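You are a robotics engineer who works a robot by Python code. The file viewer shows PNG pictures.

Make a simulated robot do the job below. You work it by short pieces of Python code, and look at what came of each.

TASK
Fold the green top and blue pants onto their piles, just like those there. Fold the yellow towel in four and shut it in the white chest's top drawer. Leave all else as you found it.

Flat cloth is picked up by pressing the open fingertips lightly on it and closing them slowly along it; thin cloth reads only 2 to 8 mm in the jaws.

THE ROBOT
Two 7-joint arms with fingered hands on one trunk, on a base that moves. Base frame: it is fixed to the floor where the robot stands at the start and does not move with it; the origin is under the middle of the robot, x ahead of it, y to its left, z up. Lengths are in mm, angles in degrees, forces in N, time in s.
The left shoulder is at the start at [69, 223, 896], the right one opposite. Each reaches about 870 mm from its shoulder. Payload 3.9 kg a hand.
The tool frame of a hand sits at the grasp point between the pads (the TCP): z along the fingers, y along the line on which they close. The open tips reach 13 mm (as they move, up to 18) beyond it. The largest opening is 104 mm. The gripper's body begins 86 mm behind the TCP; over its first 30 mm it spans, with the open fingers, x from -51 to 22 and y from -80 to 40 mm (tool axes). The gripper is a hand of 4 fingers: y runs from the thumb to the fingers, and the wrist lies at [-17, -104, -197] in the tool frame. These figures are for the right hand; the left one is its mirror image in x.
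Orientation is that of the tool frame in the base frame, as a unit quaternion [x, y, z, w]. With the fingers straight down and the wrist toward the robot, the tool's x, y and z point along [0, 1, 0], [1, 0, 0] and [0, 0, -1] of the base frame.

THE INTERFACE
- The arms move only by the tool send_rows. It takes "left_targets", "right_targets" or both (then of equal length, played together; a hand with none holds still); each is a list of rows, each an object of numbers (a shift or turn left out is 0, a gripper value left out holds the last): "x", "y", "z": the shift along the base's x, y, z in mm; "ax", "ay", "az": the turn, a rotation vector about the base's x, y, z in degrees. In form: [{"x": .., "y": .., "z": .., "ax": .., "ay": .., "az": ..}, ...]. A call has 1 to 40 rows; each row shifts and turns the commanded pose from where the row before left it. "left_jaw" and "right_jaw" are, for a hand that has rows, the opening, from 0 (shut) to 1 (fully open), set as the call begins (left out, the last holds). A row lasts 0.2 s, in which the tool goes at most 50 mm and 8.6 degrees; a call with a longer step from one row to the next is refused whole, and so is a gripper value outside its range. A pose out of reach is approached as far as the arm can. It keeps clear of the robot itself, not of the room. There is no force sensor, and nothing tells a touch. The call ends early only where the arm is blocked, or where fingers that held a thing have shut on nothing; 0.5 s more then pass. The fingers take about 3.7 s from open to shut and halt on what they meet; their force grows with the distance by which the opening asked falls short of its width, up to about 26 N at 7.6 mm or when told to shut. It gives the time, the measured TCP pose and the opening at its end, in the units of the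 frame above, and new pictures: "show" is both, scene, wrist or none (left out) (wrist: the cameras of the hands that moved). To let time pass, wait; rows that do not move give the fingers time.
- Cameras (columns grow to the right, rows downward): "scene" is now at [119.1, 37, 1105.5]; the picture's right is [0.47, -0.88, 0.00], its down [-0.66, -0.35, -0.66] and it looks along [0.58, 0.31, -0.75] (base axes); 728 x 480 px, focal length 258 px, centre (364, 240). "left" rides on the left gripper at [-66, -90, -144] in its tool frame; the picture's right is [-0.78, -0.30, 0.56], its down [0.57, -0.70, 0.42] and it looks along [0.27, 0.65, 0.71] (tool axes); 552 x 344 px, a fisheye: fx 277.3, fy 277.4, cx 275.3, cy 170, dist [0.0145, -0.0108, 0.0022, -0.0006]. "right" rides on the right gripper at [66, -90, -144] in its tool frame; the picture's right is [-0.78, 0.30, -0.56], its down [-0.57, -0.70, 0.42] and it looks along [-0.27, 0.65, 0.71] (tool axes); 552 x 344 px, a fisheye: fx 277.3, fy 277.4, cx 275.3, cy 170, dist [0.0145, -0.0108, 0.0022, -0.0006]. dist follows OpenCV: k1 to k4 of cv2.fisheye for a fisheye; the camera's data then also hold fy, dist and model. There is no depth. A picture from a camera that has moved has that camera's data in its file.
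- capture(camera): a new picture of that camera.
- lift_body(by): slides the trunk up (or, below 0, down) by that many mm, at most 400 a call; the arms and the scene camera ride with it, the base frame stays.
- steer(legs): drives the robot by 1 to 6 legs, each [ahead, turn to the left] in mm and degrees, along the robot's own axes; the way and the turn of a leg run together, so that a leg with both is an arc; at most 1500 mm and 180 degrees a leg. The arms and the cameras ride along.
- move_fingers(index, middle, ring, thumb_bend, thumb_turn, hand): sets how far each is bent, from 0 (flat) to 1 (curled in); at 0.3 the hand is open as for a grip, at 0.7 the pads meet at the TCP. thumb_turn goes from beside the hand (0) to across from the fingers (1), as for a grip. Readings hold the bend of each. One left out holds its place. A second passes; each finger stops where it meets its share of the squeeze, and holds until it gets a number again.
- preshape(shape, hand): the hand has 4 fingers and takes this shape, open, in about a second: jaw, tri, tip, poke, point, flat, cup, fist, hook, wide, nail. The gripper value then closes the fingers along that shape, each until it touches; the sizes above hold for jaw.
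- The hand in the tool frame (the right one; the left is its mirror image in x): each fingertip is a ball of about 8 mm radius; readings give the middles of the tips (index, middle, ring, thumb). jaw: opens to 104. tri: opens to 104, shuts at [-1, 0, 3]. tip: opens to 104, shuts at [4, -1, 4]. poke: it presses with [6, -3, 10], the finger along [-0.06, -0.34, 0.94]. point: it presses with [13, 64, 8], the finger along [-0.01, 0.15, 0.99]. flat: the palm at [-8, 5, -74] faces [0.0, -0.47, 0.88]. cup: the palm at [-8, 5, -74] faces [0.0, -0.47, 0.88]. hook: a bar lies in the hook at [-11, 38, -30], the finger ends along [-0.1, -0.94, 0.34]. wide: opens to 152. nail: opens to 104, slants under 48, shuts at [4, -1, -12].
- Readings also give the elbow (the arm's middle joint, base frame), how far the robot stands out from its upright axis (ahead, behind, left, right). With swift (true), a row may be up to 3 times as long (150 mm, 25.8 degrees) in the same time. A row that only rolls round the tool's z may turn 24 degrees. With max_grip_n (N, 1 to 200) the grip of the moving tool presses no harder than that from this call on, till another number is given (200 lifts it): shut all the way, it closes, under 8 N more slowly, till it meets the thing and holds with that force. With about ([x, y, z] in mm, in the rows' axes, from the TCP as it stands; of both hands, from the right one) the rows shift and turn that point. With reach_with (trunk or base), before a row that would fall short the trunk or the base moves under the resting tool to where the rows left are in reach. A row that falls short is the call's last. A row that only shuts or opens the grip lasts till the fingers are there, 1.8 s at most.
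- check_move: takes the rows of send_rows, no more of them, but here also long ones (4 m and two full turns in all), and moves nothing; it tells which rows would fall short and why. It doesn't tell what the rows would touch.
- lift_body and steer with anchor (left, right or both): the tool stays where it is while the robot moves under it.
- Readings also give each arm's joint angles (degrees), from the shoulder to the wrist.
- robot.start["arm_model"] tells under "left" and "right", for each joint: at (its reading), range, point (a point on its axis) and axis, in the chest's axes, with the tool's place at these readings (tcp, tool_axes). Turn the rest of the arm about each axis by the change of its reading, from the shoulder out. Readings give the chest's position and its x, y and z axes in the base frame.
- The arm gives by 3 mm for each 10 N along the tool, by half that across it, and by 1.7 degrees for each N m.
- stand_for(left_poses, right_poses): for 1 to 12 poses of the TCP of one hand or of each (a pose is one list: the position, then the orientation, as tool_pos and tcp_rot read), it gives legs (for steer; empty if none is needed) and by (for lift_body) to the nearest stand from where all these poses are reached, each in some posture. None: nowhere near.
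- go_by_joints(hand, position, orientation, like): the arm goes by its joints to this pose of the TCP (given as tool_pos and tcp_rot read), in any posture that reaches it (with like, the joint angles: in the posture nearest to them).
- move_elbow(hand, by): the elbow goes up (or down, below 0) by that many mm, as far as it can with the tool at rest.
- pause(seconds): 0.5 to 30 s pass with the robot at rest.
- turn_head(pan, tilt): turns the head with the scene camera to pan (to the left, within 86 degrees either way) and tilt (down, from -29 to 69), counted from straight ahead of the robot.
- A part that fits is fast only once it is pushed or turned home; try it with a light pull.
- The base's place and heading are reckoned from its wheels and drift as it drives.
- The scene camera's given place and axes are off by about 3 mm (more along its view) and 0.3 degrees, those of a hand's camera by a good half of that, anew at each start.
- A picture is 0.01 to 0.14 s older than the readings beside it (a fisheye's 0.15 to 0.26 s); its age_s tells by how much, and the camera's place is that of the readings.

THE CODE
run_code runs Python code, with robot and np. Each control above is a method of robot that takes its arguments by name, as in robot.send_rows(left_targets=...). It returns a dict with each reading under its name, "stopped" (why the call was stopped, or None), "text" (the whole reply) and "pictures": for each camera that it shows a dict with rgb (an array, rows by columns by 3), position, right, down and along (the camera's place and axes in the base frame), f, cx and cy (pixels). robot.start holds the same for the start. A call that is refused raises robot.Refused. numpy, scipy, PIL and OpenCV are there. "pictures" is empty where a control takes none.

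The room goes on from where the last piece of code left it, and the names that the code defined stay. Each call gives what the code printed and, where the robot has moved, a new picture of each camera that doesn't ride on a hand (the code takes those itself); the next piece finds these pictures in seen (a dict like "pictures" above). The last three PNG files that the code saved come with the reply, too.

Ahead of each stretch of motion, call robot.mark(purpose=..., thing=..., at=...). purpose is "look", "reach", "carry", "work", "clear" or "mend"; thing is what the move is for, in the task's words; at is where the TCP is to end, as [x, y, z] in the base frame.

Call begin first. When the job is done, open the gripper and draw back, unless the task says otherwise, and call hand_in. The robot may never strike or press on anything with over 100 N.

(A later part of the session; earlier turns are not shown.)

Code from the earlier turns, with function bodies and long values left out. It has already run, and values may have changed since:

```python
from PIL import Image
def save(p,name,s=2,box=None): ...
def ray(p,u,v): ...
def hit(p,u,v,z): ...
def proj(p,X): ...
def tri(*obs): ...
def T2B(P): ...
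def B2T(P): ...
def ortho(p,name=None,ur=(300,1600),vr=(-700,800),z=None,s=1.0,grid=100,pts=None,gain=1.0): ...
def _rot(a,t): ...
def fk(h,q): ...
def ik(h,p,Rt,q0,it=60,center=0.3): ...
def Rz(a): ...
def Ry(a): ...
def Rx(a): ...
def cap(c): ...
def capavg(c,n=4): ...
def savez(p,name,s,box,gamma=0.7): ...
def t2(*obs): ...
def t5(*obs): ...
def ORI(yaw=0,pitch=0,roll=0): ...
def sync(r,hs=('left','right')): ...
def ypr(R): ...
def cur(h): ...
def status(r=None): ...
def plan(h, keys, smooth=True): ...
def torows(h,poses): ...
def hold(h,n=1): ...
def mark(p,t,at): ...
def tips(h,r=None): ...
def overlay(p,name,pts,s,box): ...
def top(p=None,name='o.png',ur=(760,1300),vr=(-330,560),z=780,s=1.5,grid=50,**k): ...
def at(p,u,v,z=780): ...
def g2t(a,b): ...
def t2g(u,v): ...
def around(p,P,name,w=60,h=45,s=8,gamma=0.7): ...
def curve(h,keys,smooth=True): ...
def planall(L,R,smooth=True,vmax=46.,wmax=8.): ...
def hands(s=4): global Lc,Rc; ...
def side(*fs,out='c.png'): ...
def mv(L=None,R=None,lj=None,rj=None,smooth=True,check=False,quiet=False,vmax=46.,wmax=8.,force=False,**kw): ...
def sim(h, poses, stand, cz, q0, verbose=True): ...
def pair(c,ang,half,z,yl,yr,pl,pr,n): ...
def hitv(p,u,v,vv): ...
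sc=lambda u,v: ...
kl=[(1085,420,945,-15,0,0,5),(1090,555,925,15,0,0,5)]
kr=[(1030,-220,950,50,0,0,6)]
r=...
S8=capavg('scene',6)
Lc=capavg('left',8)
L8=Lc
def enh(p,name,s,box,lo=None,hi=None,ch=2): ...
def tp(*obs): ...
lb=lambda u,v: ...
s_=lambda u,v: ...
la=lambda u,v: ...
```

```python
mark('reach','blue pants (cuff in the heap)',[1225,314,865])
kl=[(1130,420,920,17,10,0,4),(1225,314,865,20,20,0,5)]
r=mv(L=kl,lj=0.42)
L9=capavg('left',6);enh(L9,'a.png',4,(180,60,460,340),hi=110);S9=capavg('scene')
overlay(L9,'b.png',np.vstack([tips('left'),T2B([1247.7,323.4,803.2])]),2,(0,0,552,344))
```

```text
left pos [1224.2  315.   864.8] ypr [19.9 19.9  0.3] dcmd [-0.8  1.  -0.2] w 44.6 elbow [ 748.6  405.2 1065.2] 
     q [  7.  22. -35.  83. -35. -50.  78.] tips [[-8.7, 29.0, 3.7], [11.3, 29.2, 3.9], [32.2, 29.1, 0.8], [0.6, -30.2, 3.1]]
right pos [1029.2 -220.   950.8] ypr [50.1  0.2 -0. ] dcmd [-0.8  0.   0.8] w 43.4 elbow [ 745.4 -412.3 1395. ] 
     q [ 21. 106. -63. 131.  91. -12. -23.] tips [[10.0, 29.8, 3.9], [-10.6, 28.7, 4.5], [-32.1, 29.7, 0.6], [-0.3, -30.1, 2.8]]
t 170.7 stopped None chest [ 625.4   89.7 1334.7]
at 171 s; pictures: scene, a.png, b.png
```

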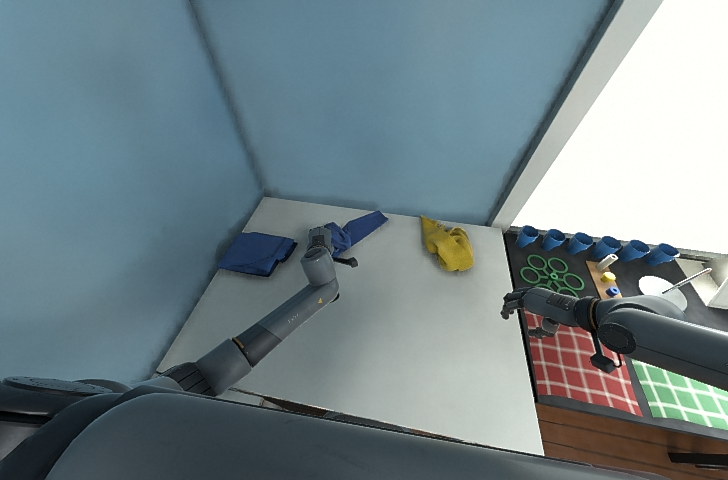

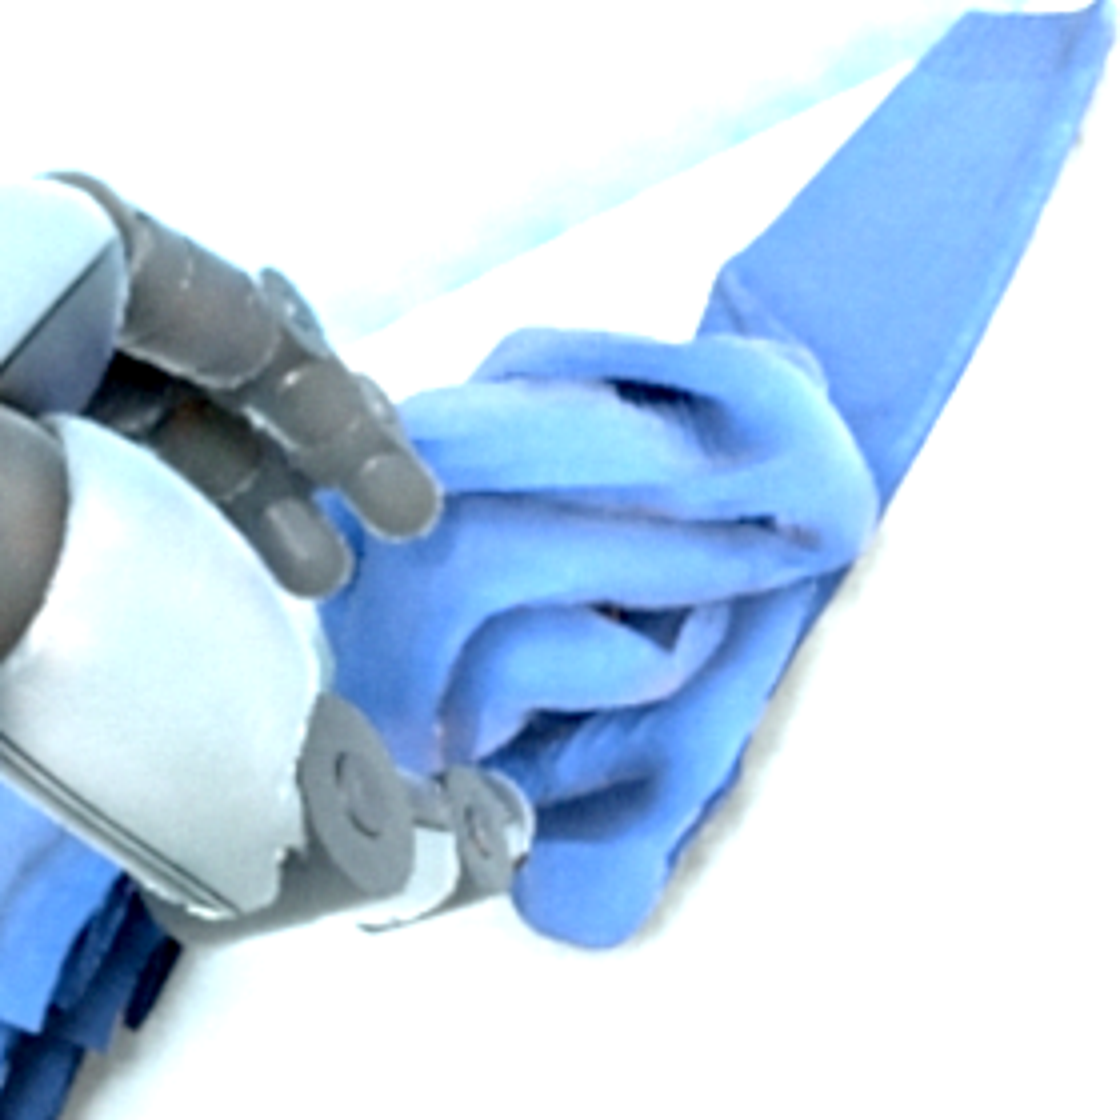

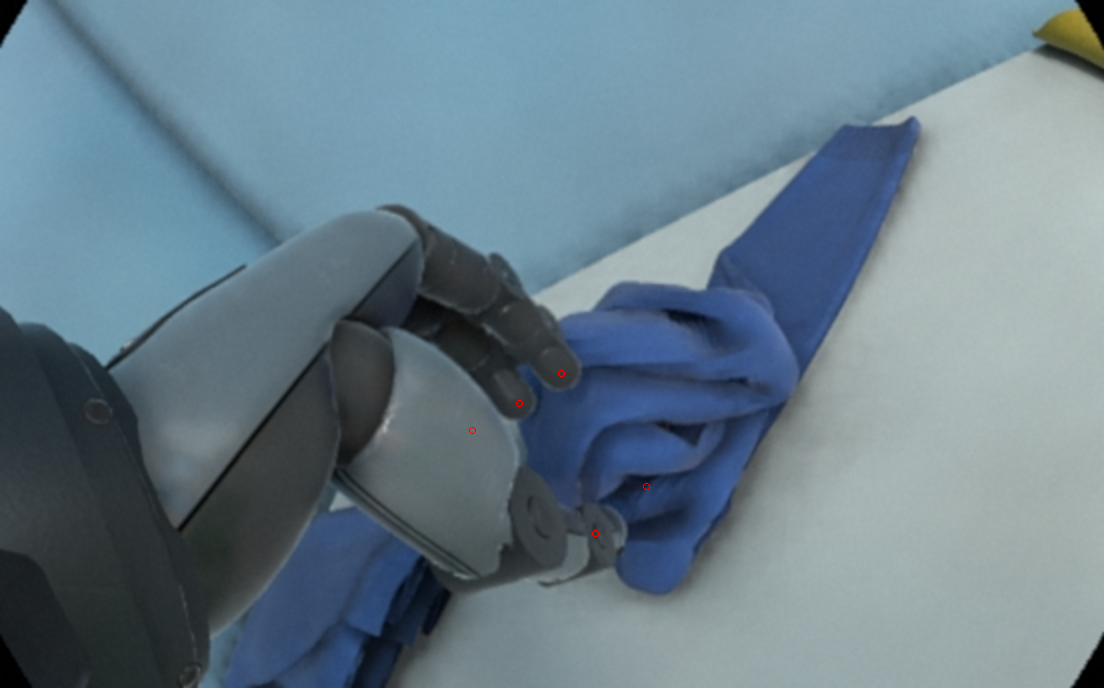

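```python
mark('reach','blue pants (cuff in the heap)',[1241,318,806])
r=mv(L=[(1234,315,830,20,20,0,2),(1241,318,806,20,20,0,3)],lj=0.37,quiet=True)
L9=capavg('left',3);enh(L9,'a.png',3,(180,100,420,340),hi=110)
r=mv(L=hold('left',1),lj=0)
L9=capavg('left',3);enh(L9,'b.png',3,(180,100,420,340),hi=110);side('a.png','b.png')
```

```text
left pos [1240.6  319.3  806.5] ypr [19.9 19.9  0.3] dcmd [-0.4  1.3  0.5] w 0.0 elbow [ 772.5  387.6 1064.9] 
     q [ 12.  18. -36.  66. -43. -41.  89.] tips [[-7.1, 4.1, 4.8], [10.9, 1.1, 4.9], [28.9, 1.0, 1.0], [1.1, -1.6, 1.5]]
right pos [1029.3 -220.2  950.7] ypr [50.1  0.2 -0. ] dcmd [-0.7 -0.2  0.7] w 43.4 elbow [ 744.1 -412.6 1394.9] 
     q [ 21. 106. -63. 131.  91. -12. -23.] tips [[10.0, 29.8, 3.9], [-10.6, 28.7, 4.5], [-32.1, 29.7, 0.6], [-0.3, -30.1, 2.8]]
t 174.9 stopped None chest [ 625.6   89.5 1334.7]
at 176 s; pictures: scene, c.png
```

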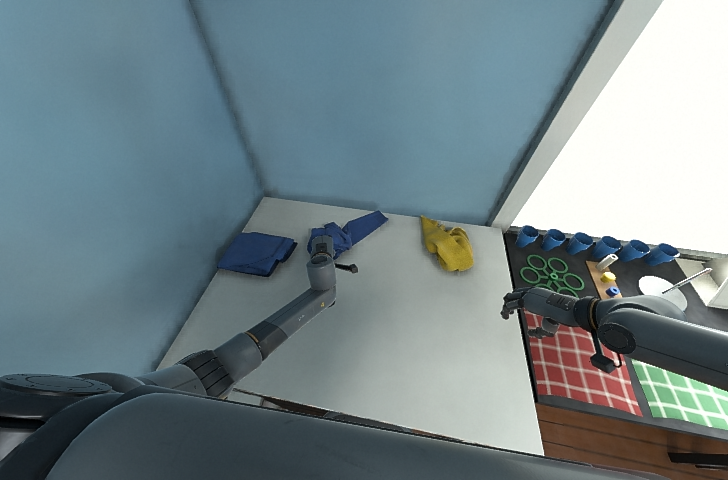

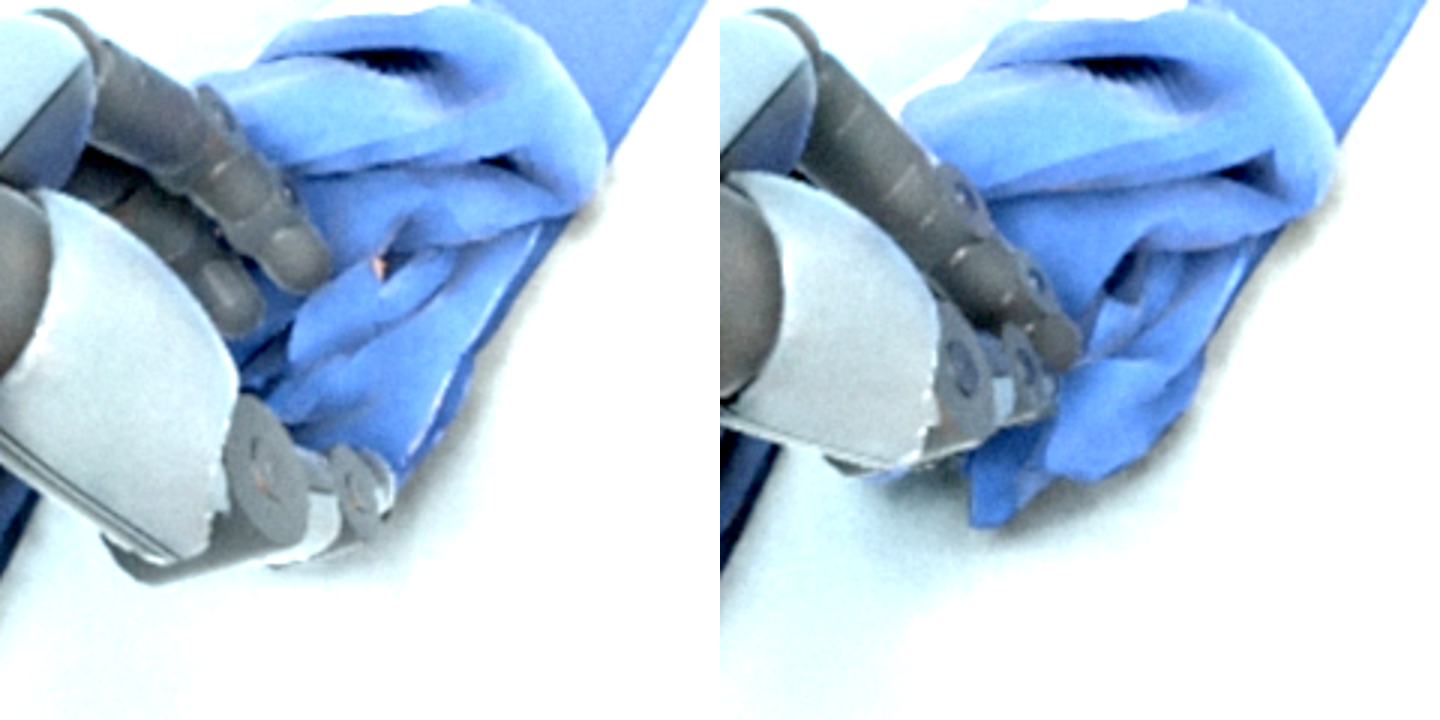

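```python
mark('work','blue pants (pull the heap open)',[1150,300,1000])
r=mv(L=[(1232,316,850,18,20,0,3),(1150,300,1000,-20,25,0,7)])
L9=capavg('left',3);S9=capavg('scene');Rc=capavg('right',3);savez(L9,'l.png',2,(0,0,552,344));savez(S9,'s.png',5,(220,170,460,330));savez(Rc,'r.png',2,(0,0,552,344))
```

```text
left pos [1149.5  301.2 1000.9] ypr [-20.3  25.1   0.2] dcmd [-0.5  1.2  0.9] w 0.0 elbow [ 693.8  558.9 1175.9] 
     q [ -2.  60. -34. 121.  -3. -27.  55.] tips [[-7.5, 4.9, 4.4], [11.3, 3.9, 3.4], [29.9, 4.1, 1.5], [0.7, -5.1, 2.3]]
right pos [1029.2 -219.8  950.8] ypr [50.1  0.2 -0. ] dcmd [-0.8  0.2  0.8] w 43.4 elbow [ 745.4 -412.1 1394.9] 
     q [ 21. 106. -63. 131.  91. -12. -23.] tips [[10.0, 29.8, 3.9], [-10.6, 28.7, 4.5], [-32.1, 29.7, 0.6], [-0.3, -30.1, 2.8]]
t 179.1 stopped None chest [ 625.4   90.  1334.9]
at 179 s; pictures: scene, l.png, s.png, r.png
```

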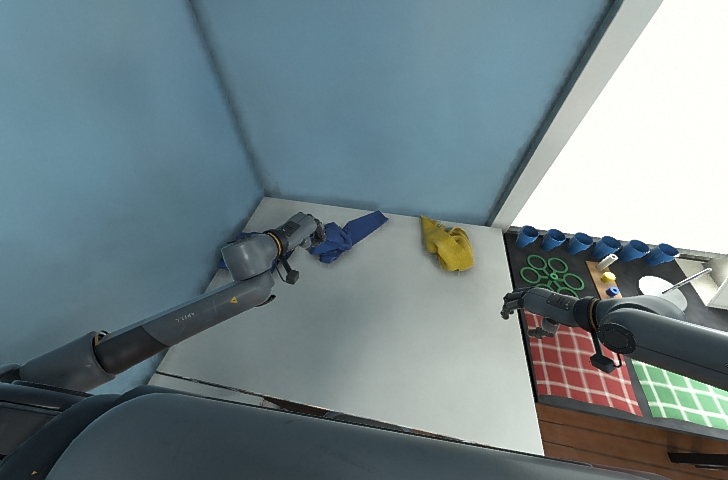

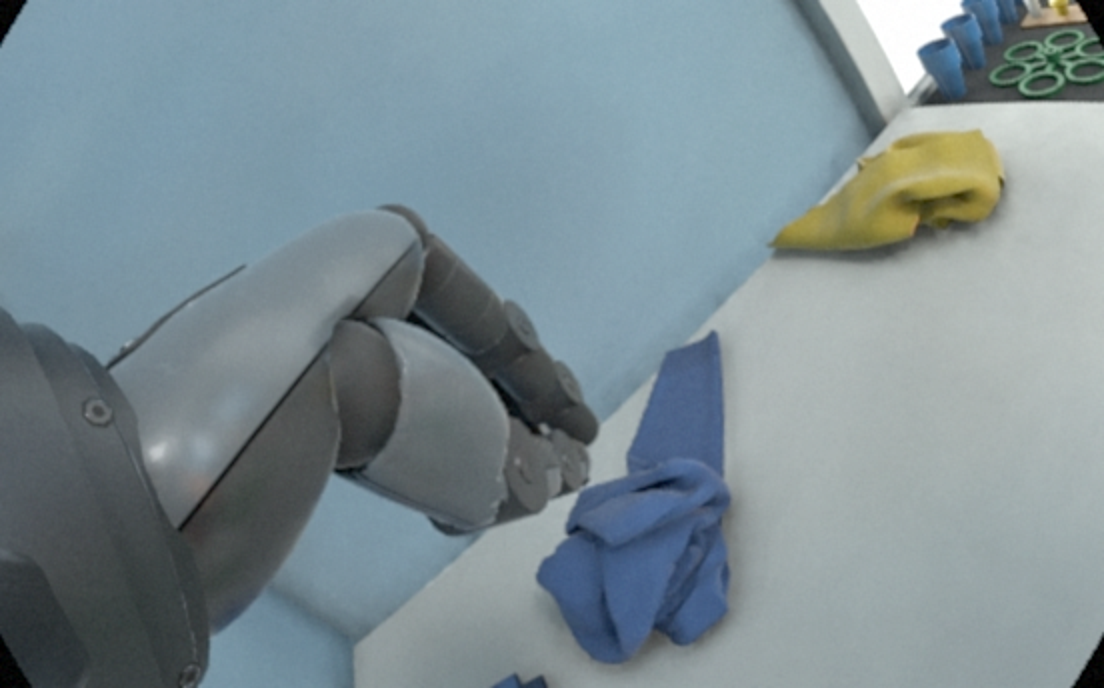

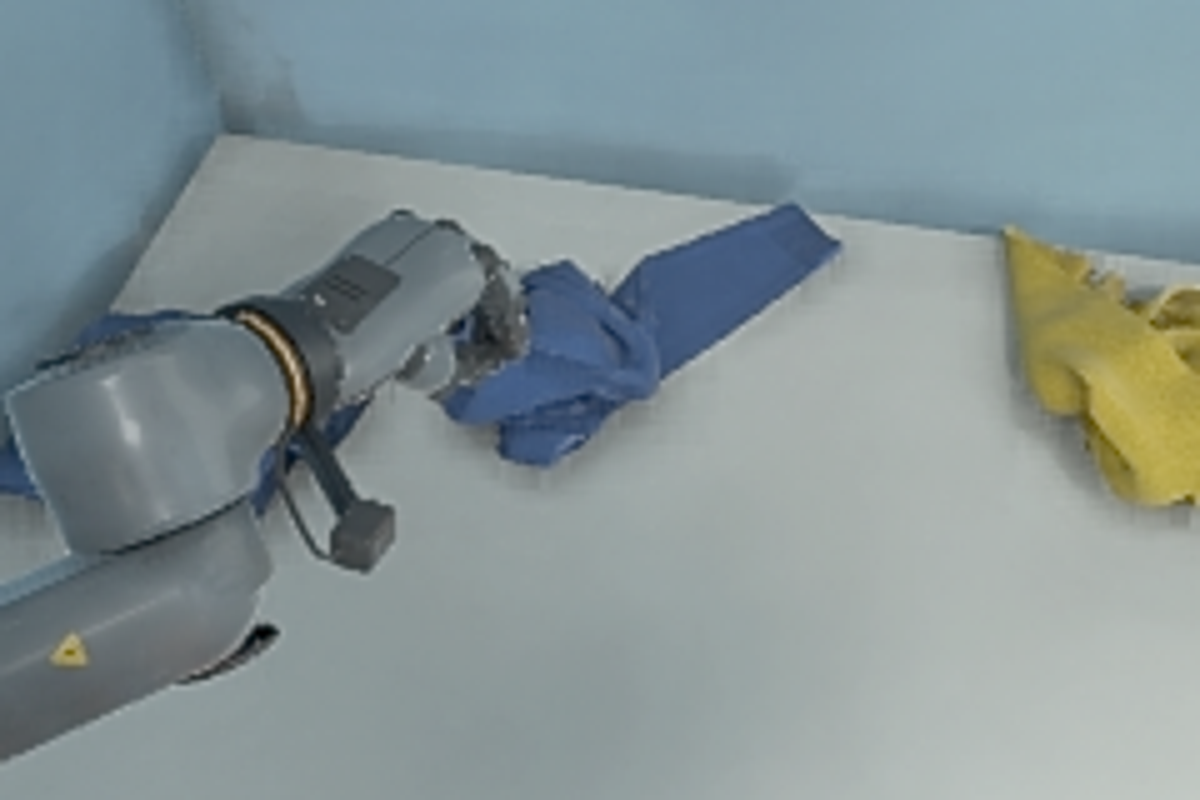

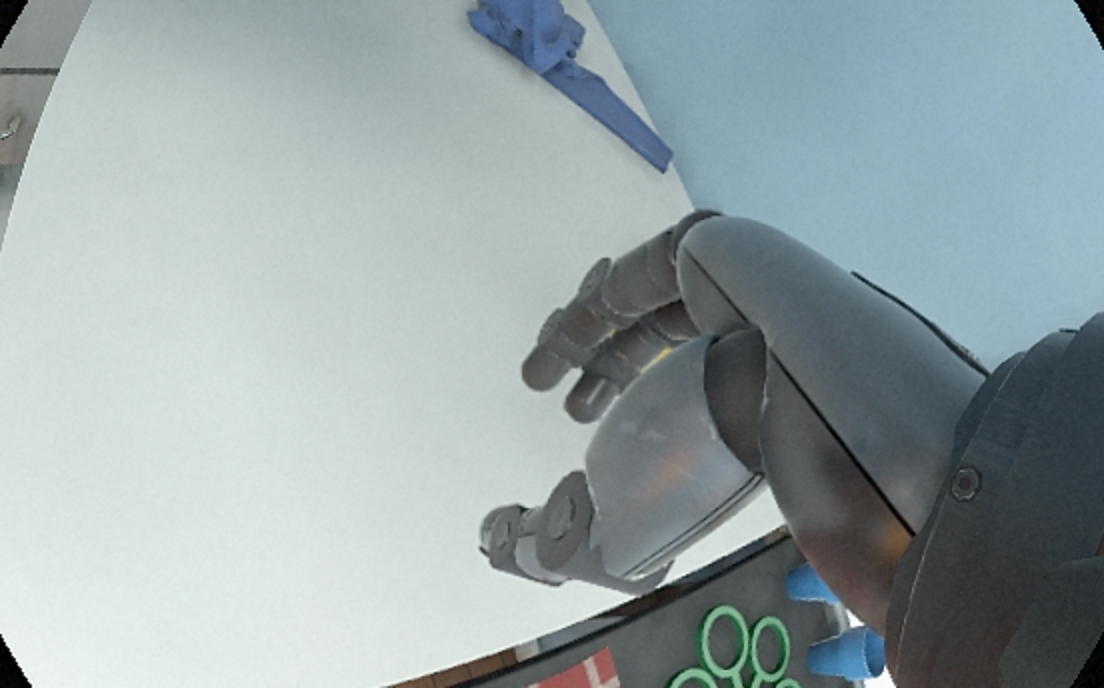

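```python
L9=capavg('left',10)
def enh2(p,name,s,box,pl=1,ph=99):
    a=p['rgb'][box[1]:box[3],box[0]:box[2]].astype(float)
    m=(a[...,2]>a[...,0]*1.35)
    g=a[...,2]*.6+a[...,1]*.4;lo,hi=np.percentile(g[m],[pl,ph])
    o=np.clip((g-lo*.9)/(hi*1.05-lo*.9),0,1)*255
    o=np.stack([o,o,o],-1);o[~m]=o[~m]*np.array([1,.9,.7])
    Image.fromarray(o.astype(np.uint8)).resize((int(a.shape[1]*s),int(a.shape[0]*s)),Image.BICUBIC).save(name)
enh2(L9,'a.png',9,(260,215,380,340));enh2(L8,'b.png',9,(390,0,515,105))
```

```text
at 179 s; pictures: a.png, b.png
```

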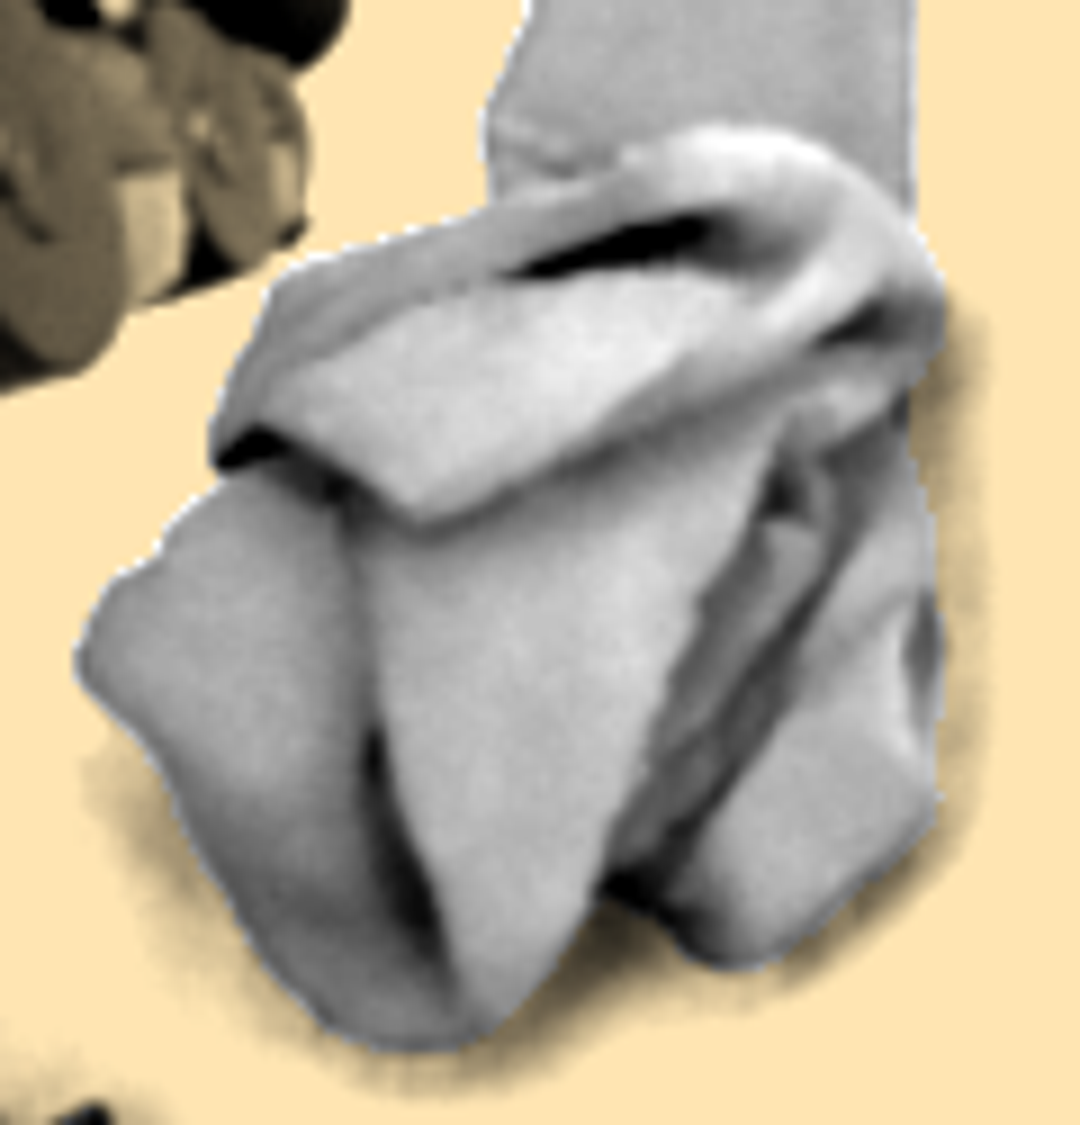

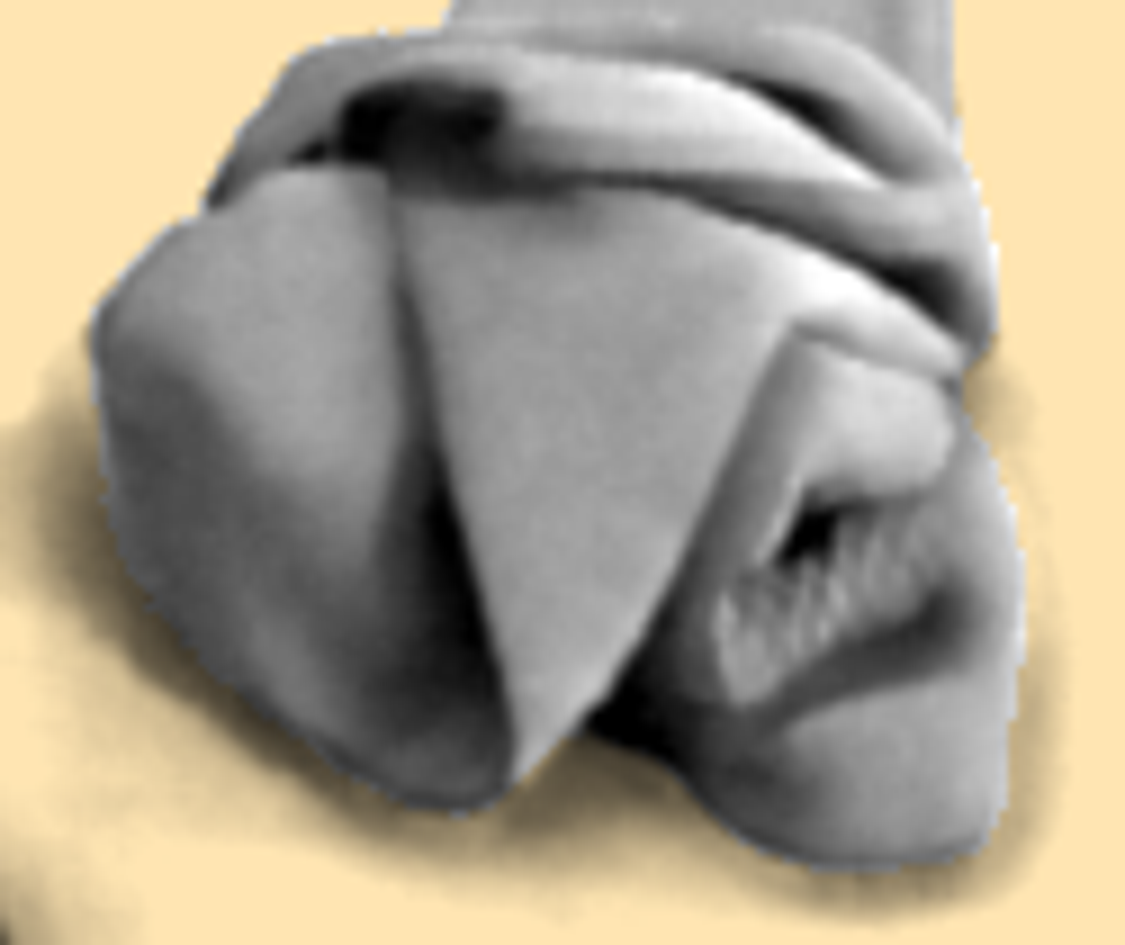

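```python
l9=lambda u,v:(L9,260+u/9-.45,215+v/9-.45)
print('flap corner',tp(l9(420,520),lb(515,120),s_(305,385)))
print('slot end',tp(l9(700,230),lb(850,120),s_(520,455)))
print('right end',tp(l9(940,300),lb(990,320),s_(590,570)))
print('back-left',tp(l9(285,265),lb(310,50),s_(395,268)))
print('left loop',tp(l9(78,660),lb(95,330)))
```

```text
flap corner (array([1290.5,  336.8,  847.2]), array([12.3,  9.9,  2.4]))
slot end (array([1298.4,  275.6,  826.8]), array([1.8, 3.5, 3.2]))
right end (array([1291.4,  254.8,  783.8]), array([2. , 4.1, 3.2]))
back-left (array([1369.9,  332.8,  824.7]), array([4.4, 4.7, 6.4]))
left loop (array([1326.1,  400.3,  828.2]), array([0.2, 0.2]))
at 179 s; pictures: none, as the robot has not moved
```

```python
mark('mend','blue pants (take the top ridge)',[1317,310,815])
kl=[(1270,315,930,-26,15,0,4),(1312,312,865,-28,10,0,3),(1317,310,815,-28,10,0,3)]
r=mv(L=kl,lj=0.85,quiet=True)
L9=capavg('left',3);enh(L9,'a.png',3,(180,100,420,340),hi=110)
r=mv(L=hold('left',14),lj=0)
L9=capavg('left',3);enh(L9,'b.png',3,(180,100,420,340),hi=110);side('a.png','b.png')
```

```text
left pos [1317.   311.3  816. ] ypr [-28.2  10.3   0.1] dcmd [-0.   1.3  1. ] w 3.8 elbow [ 928.4  438.9 1205.9] 
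     q [ 54.  38. -95.  54.  67.  -0.  21.] tips [[-8.2, 26.2, 4.5], [10.9, 11.9, 9.0], [30.5, 7.9, 1.2], [-4.2, 1.7, -0.1]]
right pos [1029.1 -220.1  950.7] ypr [50.1  0.2 -0. ] dcmd [-0.9 -0.1  0.7] w 43.4 elbow [ 745.4 -412.1 1394.9] 
     q [ 21. 106. -63. 131.  91. -12. -22.] tips [[10.0, 29.8, 3.9], [-10.6, 28.7, 4.5], [-32.1, 29.7, 0.6], [-0.3, -30.1, 2.8]]
t 188.5 stopped None chest [ 625.5   90.  1334.8]
at 189 s; pictures: scene, c.png
```

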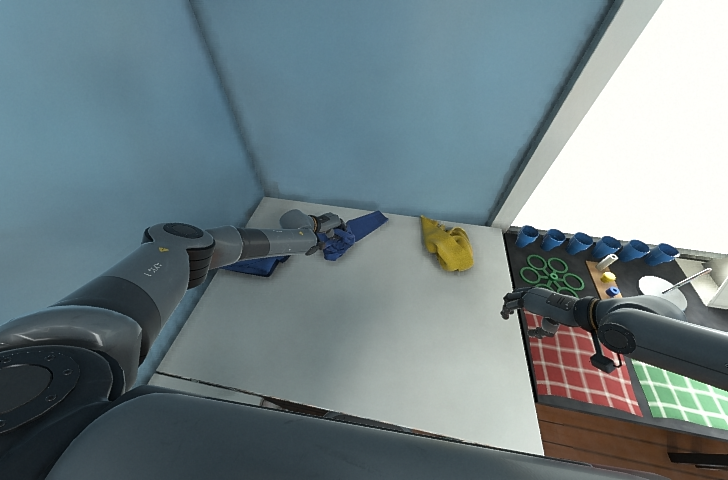

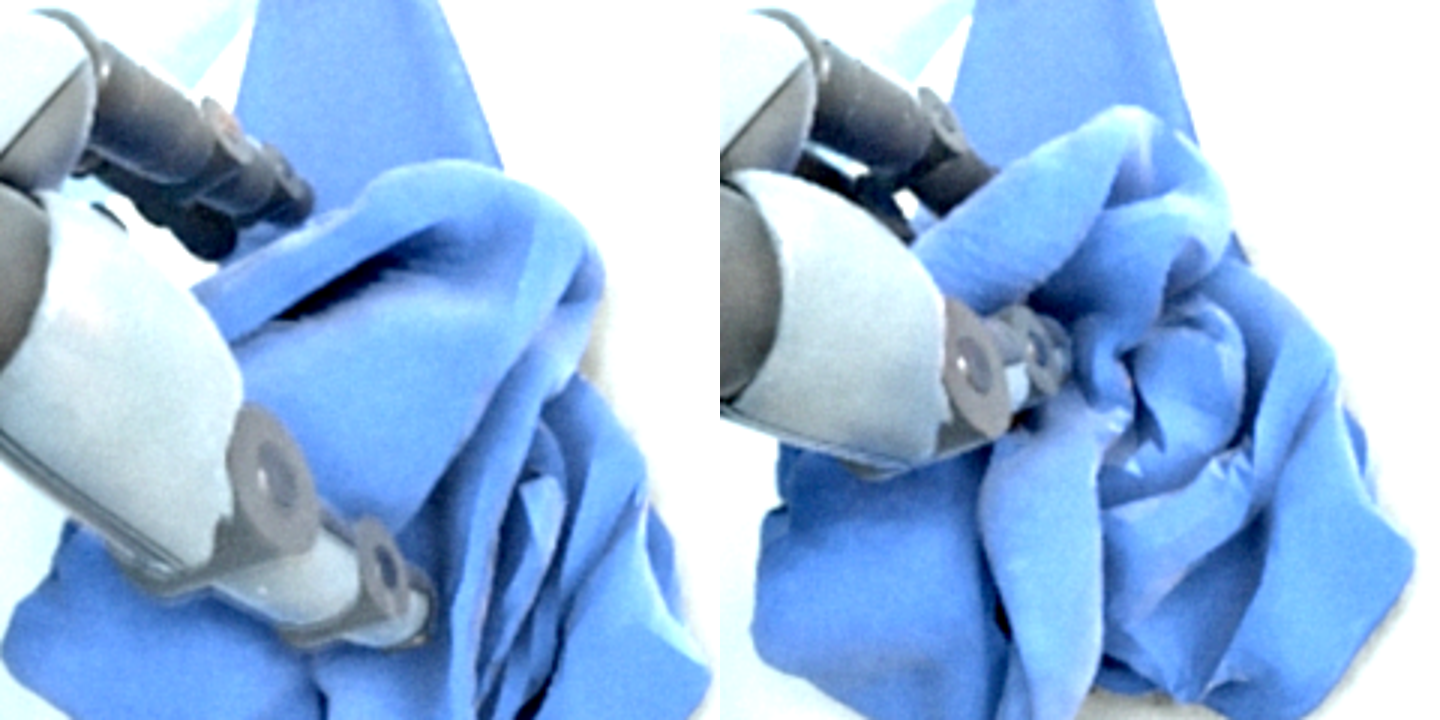

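```python
mark('work','blue pants (lift so they fall open)',[1160,270,1200])
kl=[(1305,308,880,-28,8,0,3),(1240,290,1050,-35,8,0,5),(1170,270,1200,-45,15,0,5)]
if mv(L=kl,check=True): r=mv(L=kl)
L9=capavg('left',3);S9=capavg('scene');Rc=capavg('right',3);savez(L9,'l.png',2,(0,0,552,344));savez(S9,'s.png',5,(220,130,460,330));savez(Rc,'r.png',2,(0,0,552,344))
```

```text
rows 13 | every row is in reach
left pos [1169.3  270.8 1200.8] ypr [-45.   15.2   0.2] dcmd [-0.7  0.8  0.8] w 3.4 elbow [ 783.6  584.4 1413.1] 
     q [ 72.  96. -71. 130.  92. -28.   8.] tips [[-8.2, 26.2, 4.5], [10.9, 11.9, 9.0], [30.6, 7.5, 1.3], [-4.7, 2.5, -0.4]]
right pos [1028.8 -220.   950.8] ypr [50.1  0.3  0. ] dcmd [-1.2 -0.   0.8] w 43.4 elbow [ 745.4 -412.1 1394.9] 
     q [ 21. 106. -63. 131.  91. -12. -22.] tips [[10.0, 29.8, 3.9], [-10.6, 28.7, 4.5], [-32.1, 29.7, 0.6], [-0.3, -30.1, 2.8]]
t 193.1 stopped None chest [ 625.    89.9 1334.8]
at 196 s; pictures: scene, l.png, s.png, r.png
```

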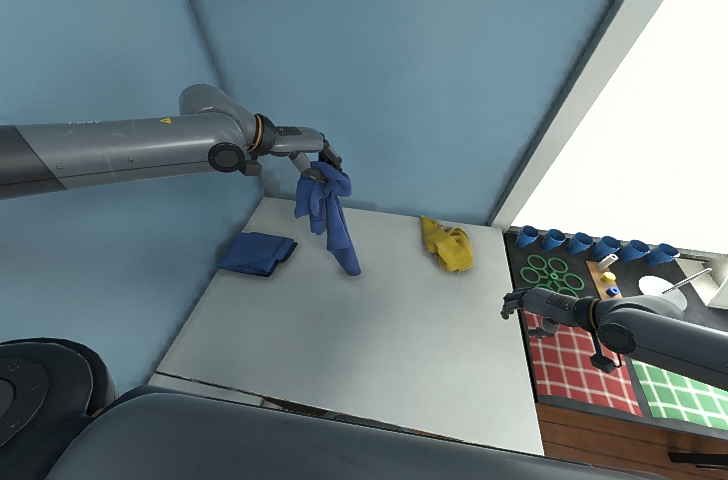

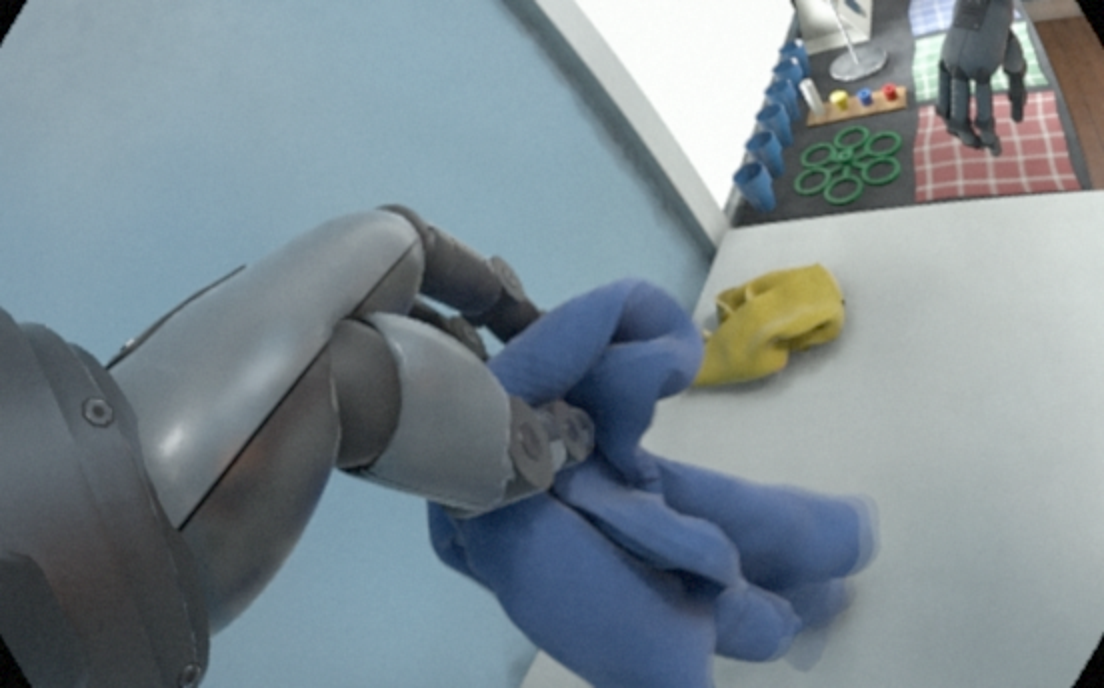

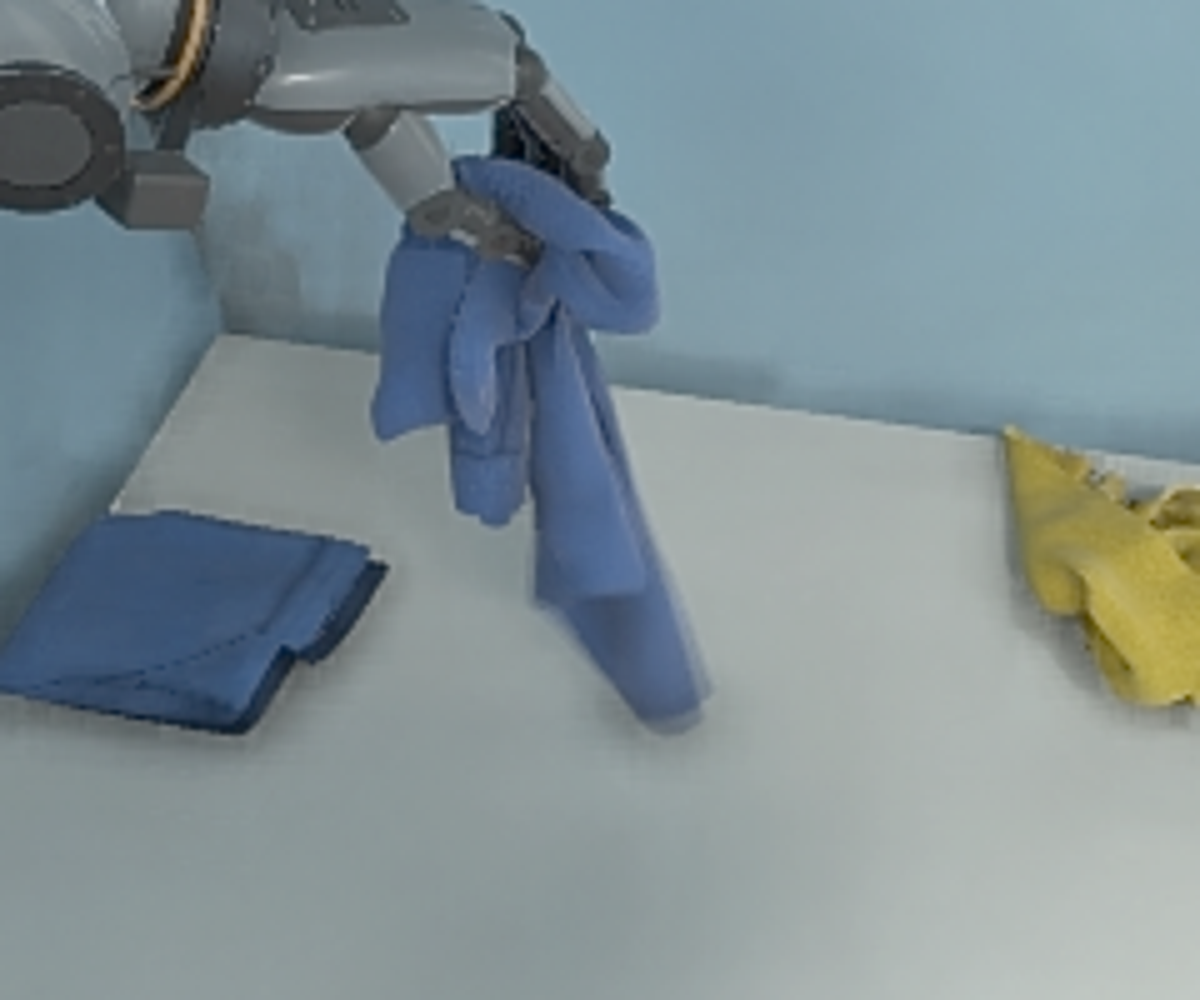

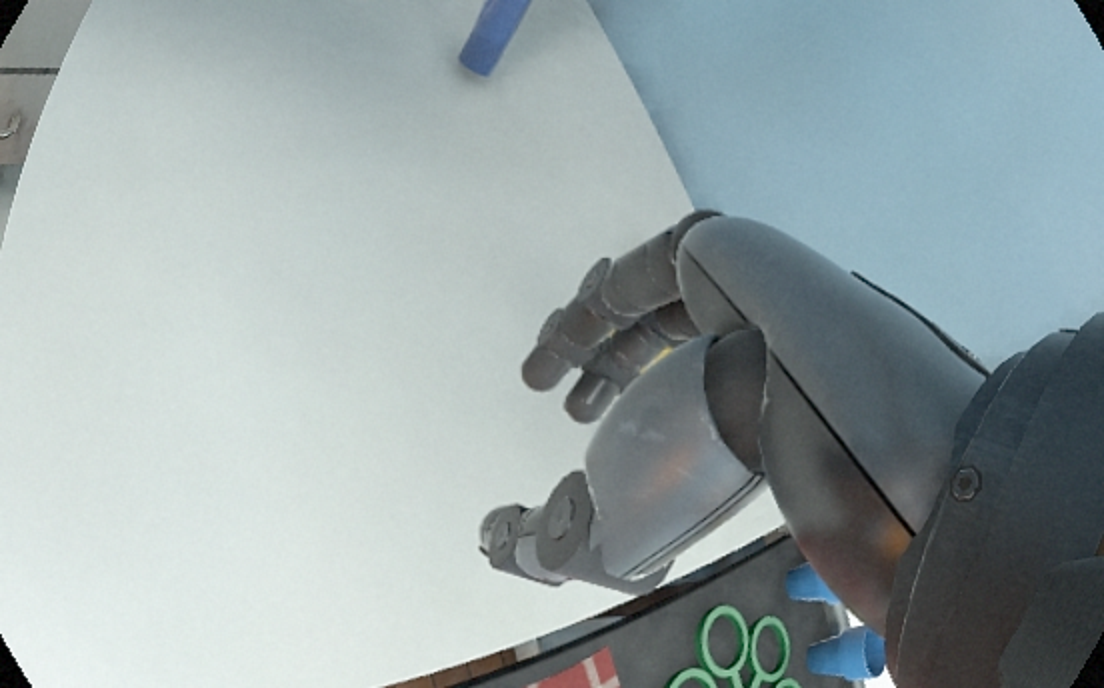

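```python
L9=capavg('left',6);S9=capavg('scene',6);Rc=capavg('right',3)
enh2(S9,'a.png',8,(280,150,375,285));enh2(L9,'b.png',5,(200,125,460,344))
```

```text
at 197 s; pictures: a.png, b.png
```

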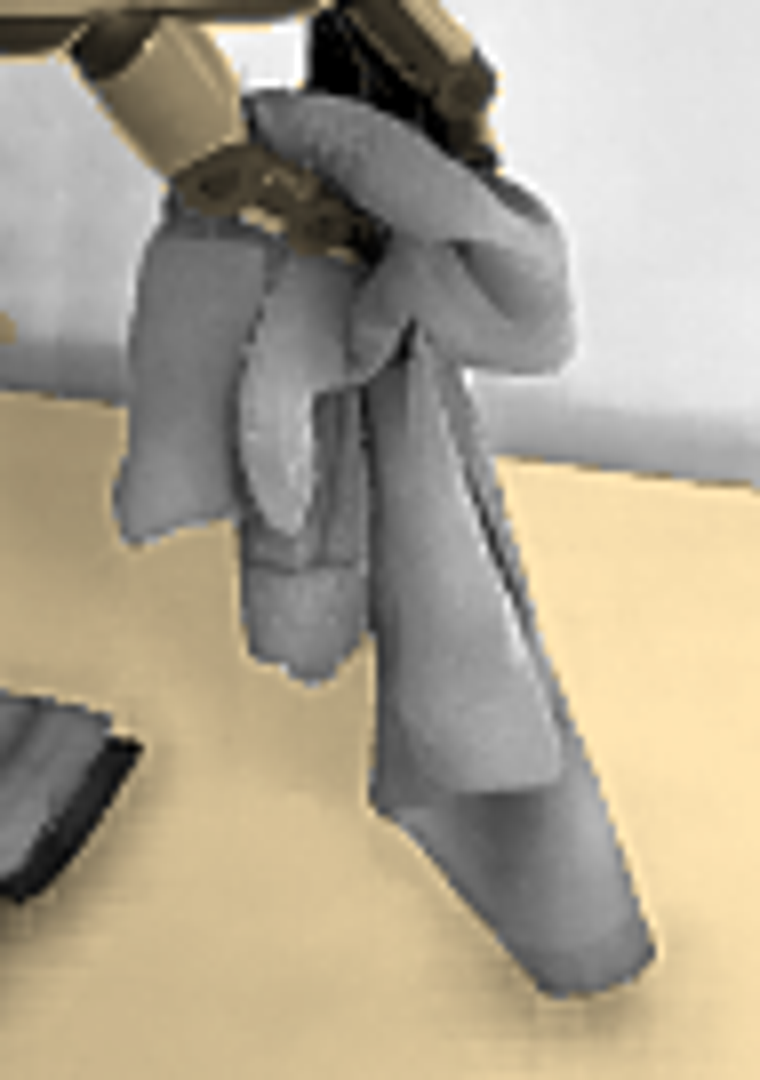

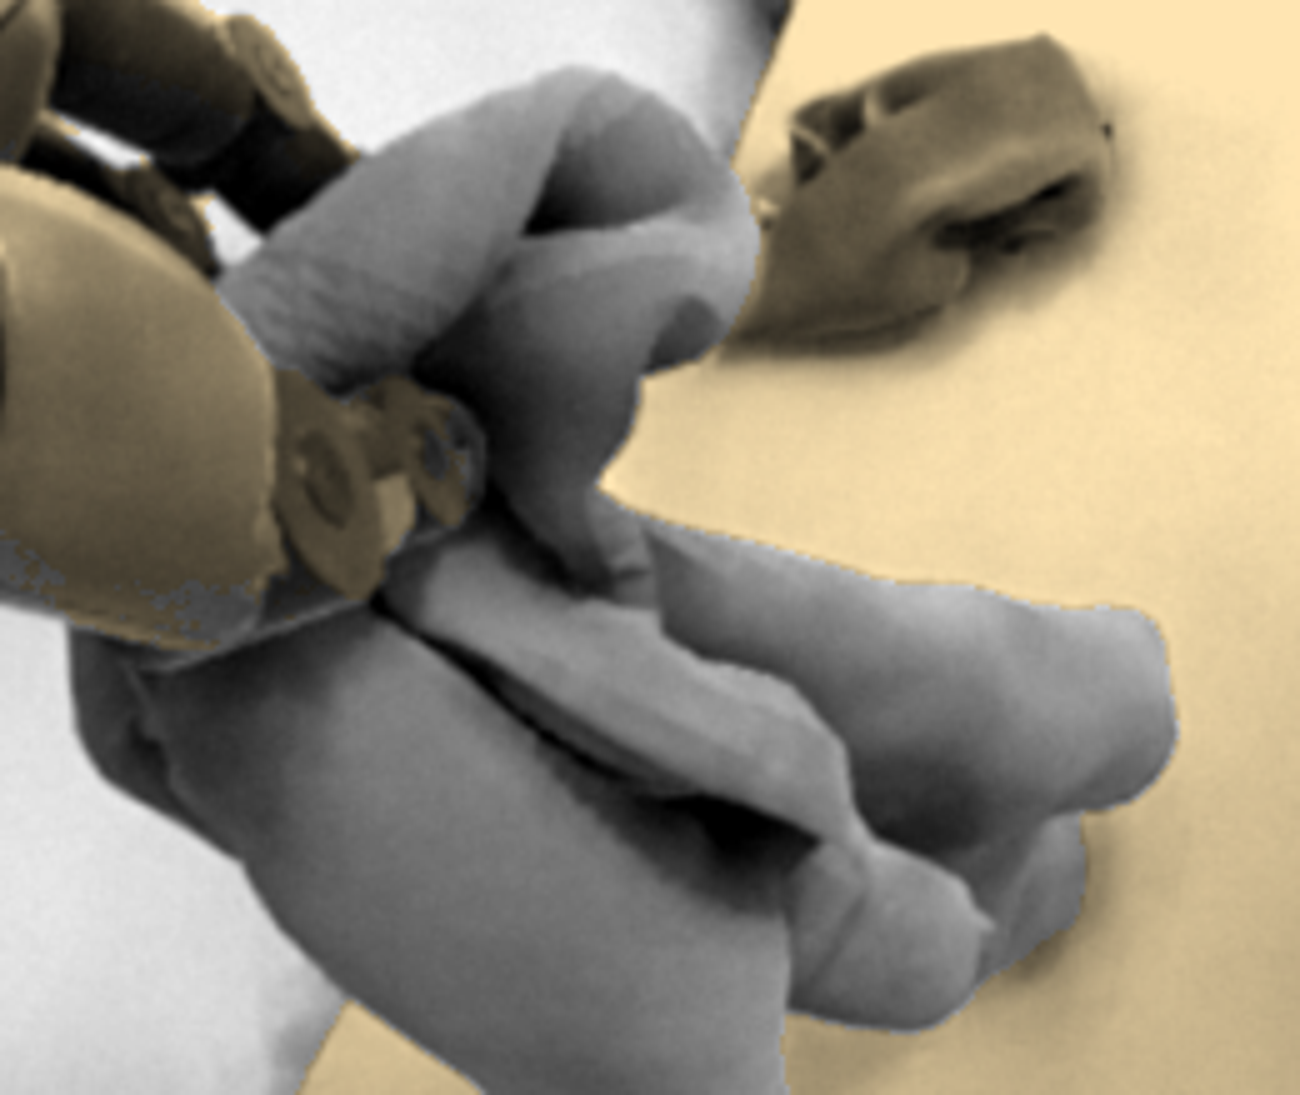

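```python
mark('work','blue pants (lay one leg out)',[985,420,850])
kl=[(1095,75,1200,-65,15,0,7),(1085,70,1170,-66,12,0,2),(1040,230,1050,-68,6,0,5),(985,420,860,-70,0,0,7)]
if mv(L=kl,check=True): r=mv(L=kl)
L9=capavg('left',3);S9=top(ur=(760,1400),vr=(-330,700),z=778,s=1.3,grid=100,gain=1.3);savez(L9,'l.png',2,(0,0,552,344))
```

```text
rows 22 | every row is in reach
left pos [984.7 421.8 860.3] ypr [-70.3   0.5   0. ] dcmd [-0.3  1.8  0.3] w 3.4 elbow [ 768.2  597.  1339.1] 
     q [ 41.  90. -86. 112. 131. -23. -83.] tips [[-8.9, 27.5, 2.8], [10.8, 11.3, 7.8], [30.6, 7.5, 1.3], [-4.9, 4.1, 0.3]]
right pos [1029.4 -219.5  950.9] ypr [50.1  0.2 -0. ] dcmd [-0.6  0.5  0.9] w 43.4 elbow [ 744.5 -412.5 1395. ] 
     q [ 21. 106. -63. 131.  91. -12. -23.] tips [[10.0, 29.8, 3.9], [-10.6, 28.7, 4.5], [-32.1, 29.7, 0.6], [-0.3, -30.1, 2.8]]
t 201.8 stopped None chest [ 625.7   90.5 1334.7]
at 204 s; pictures: scene, o.png, l.png
```

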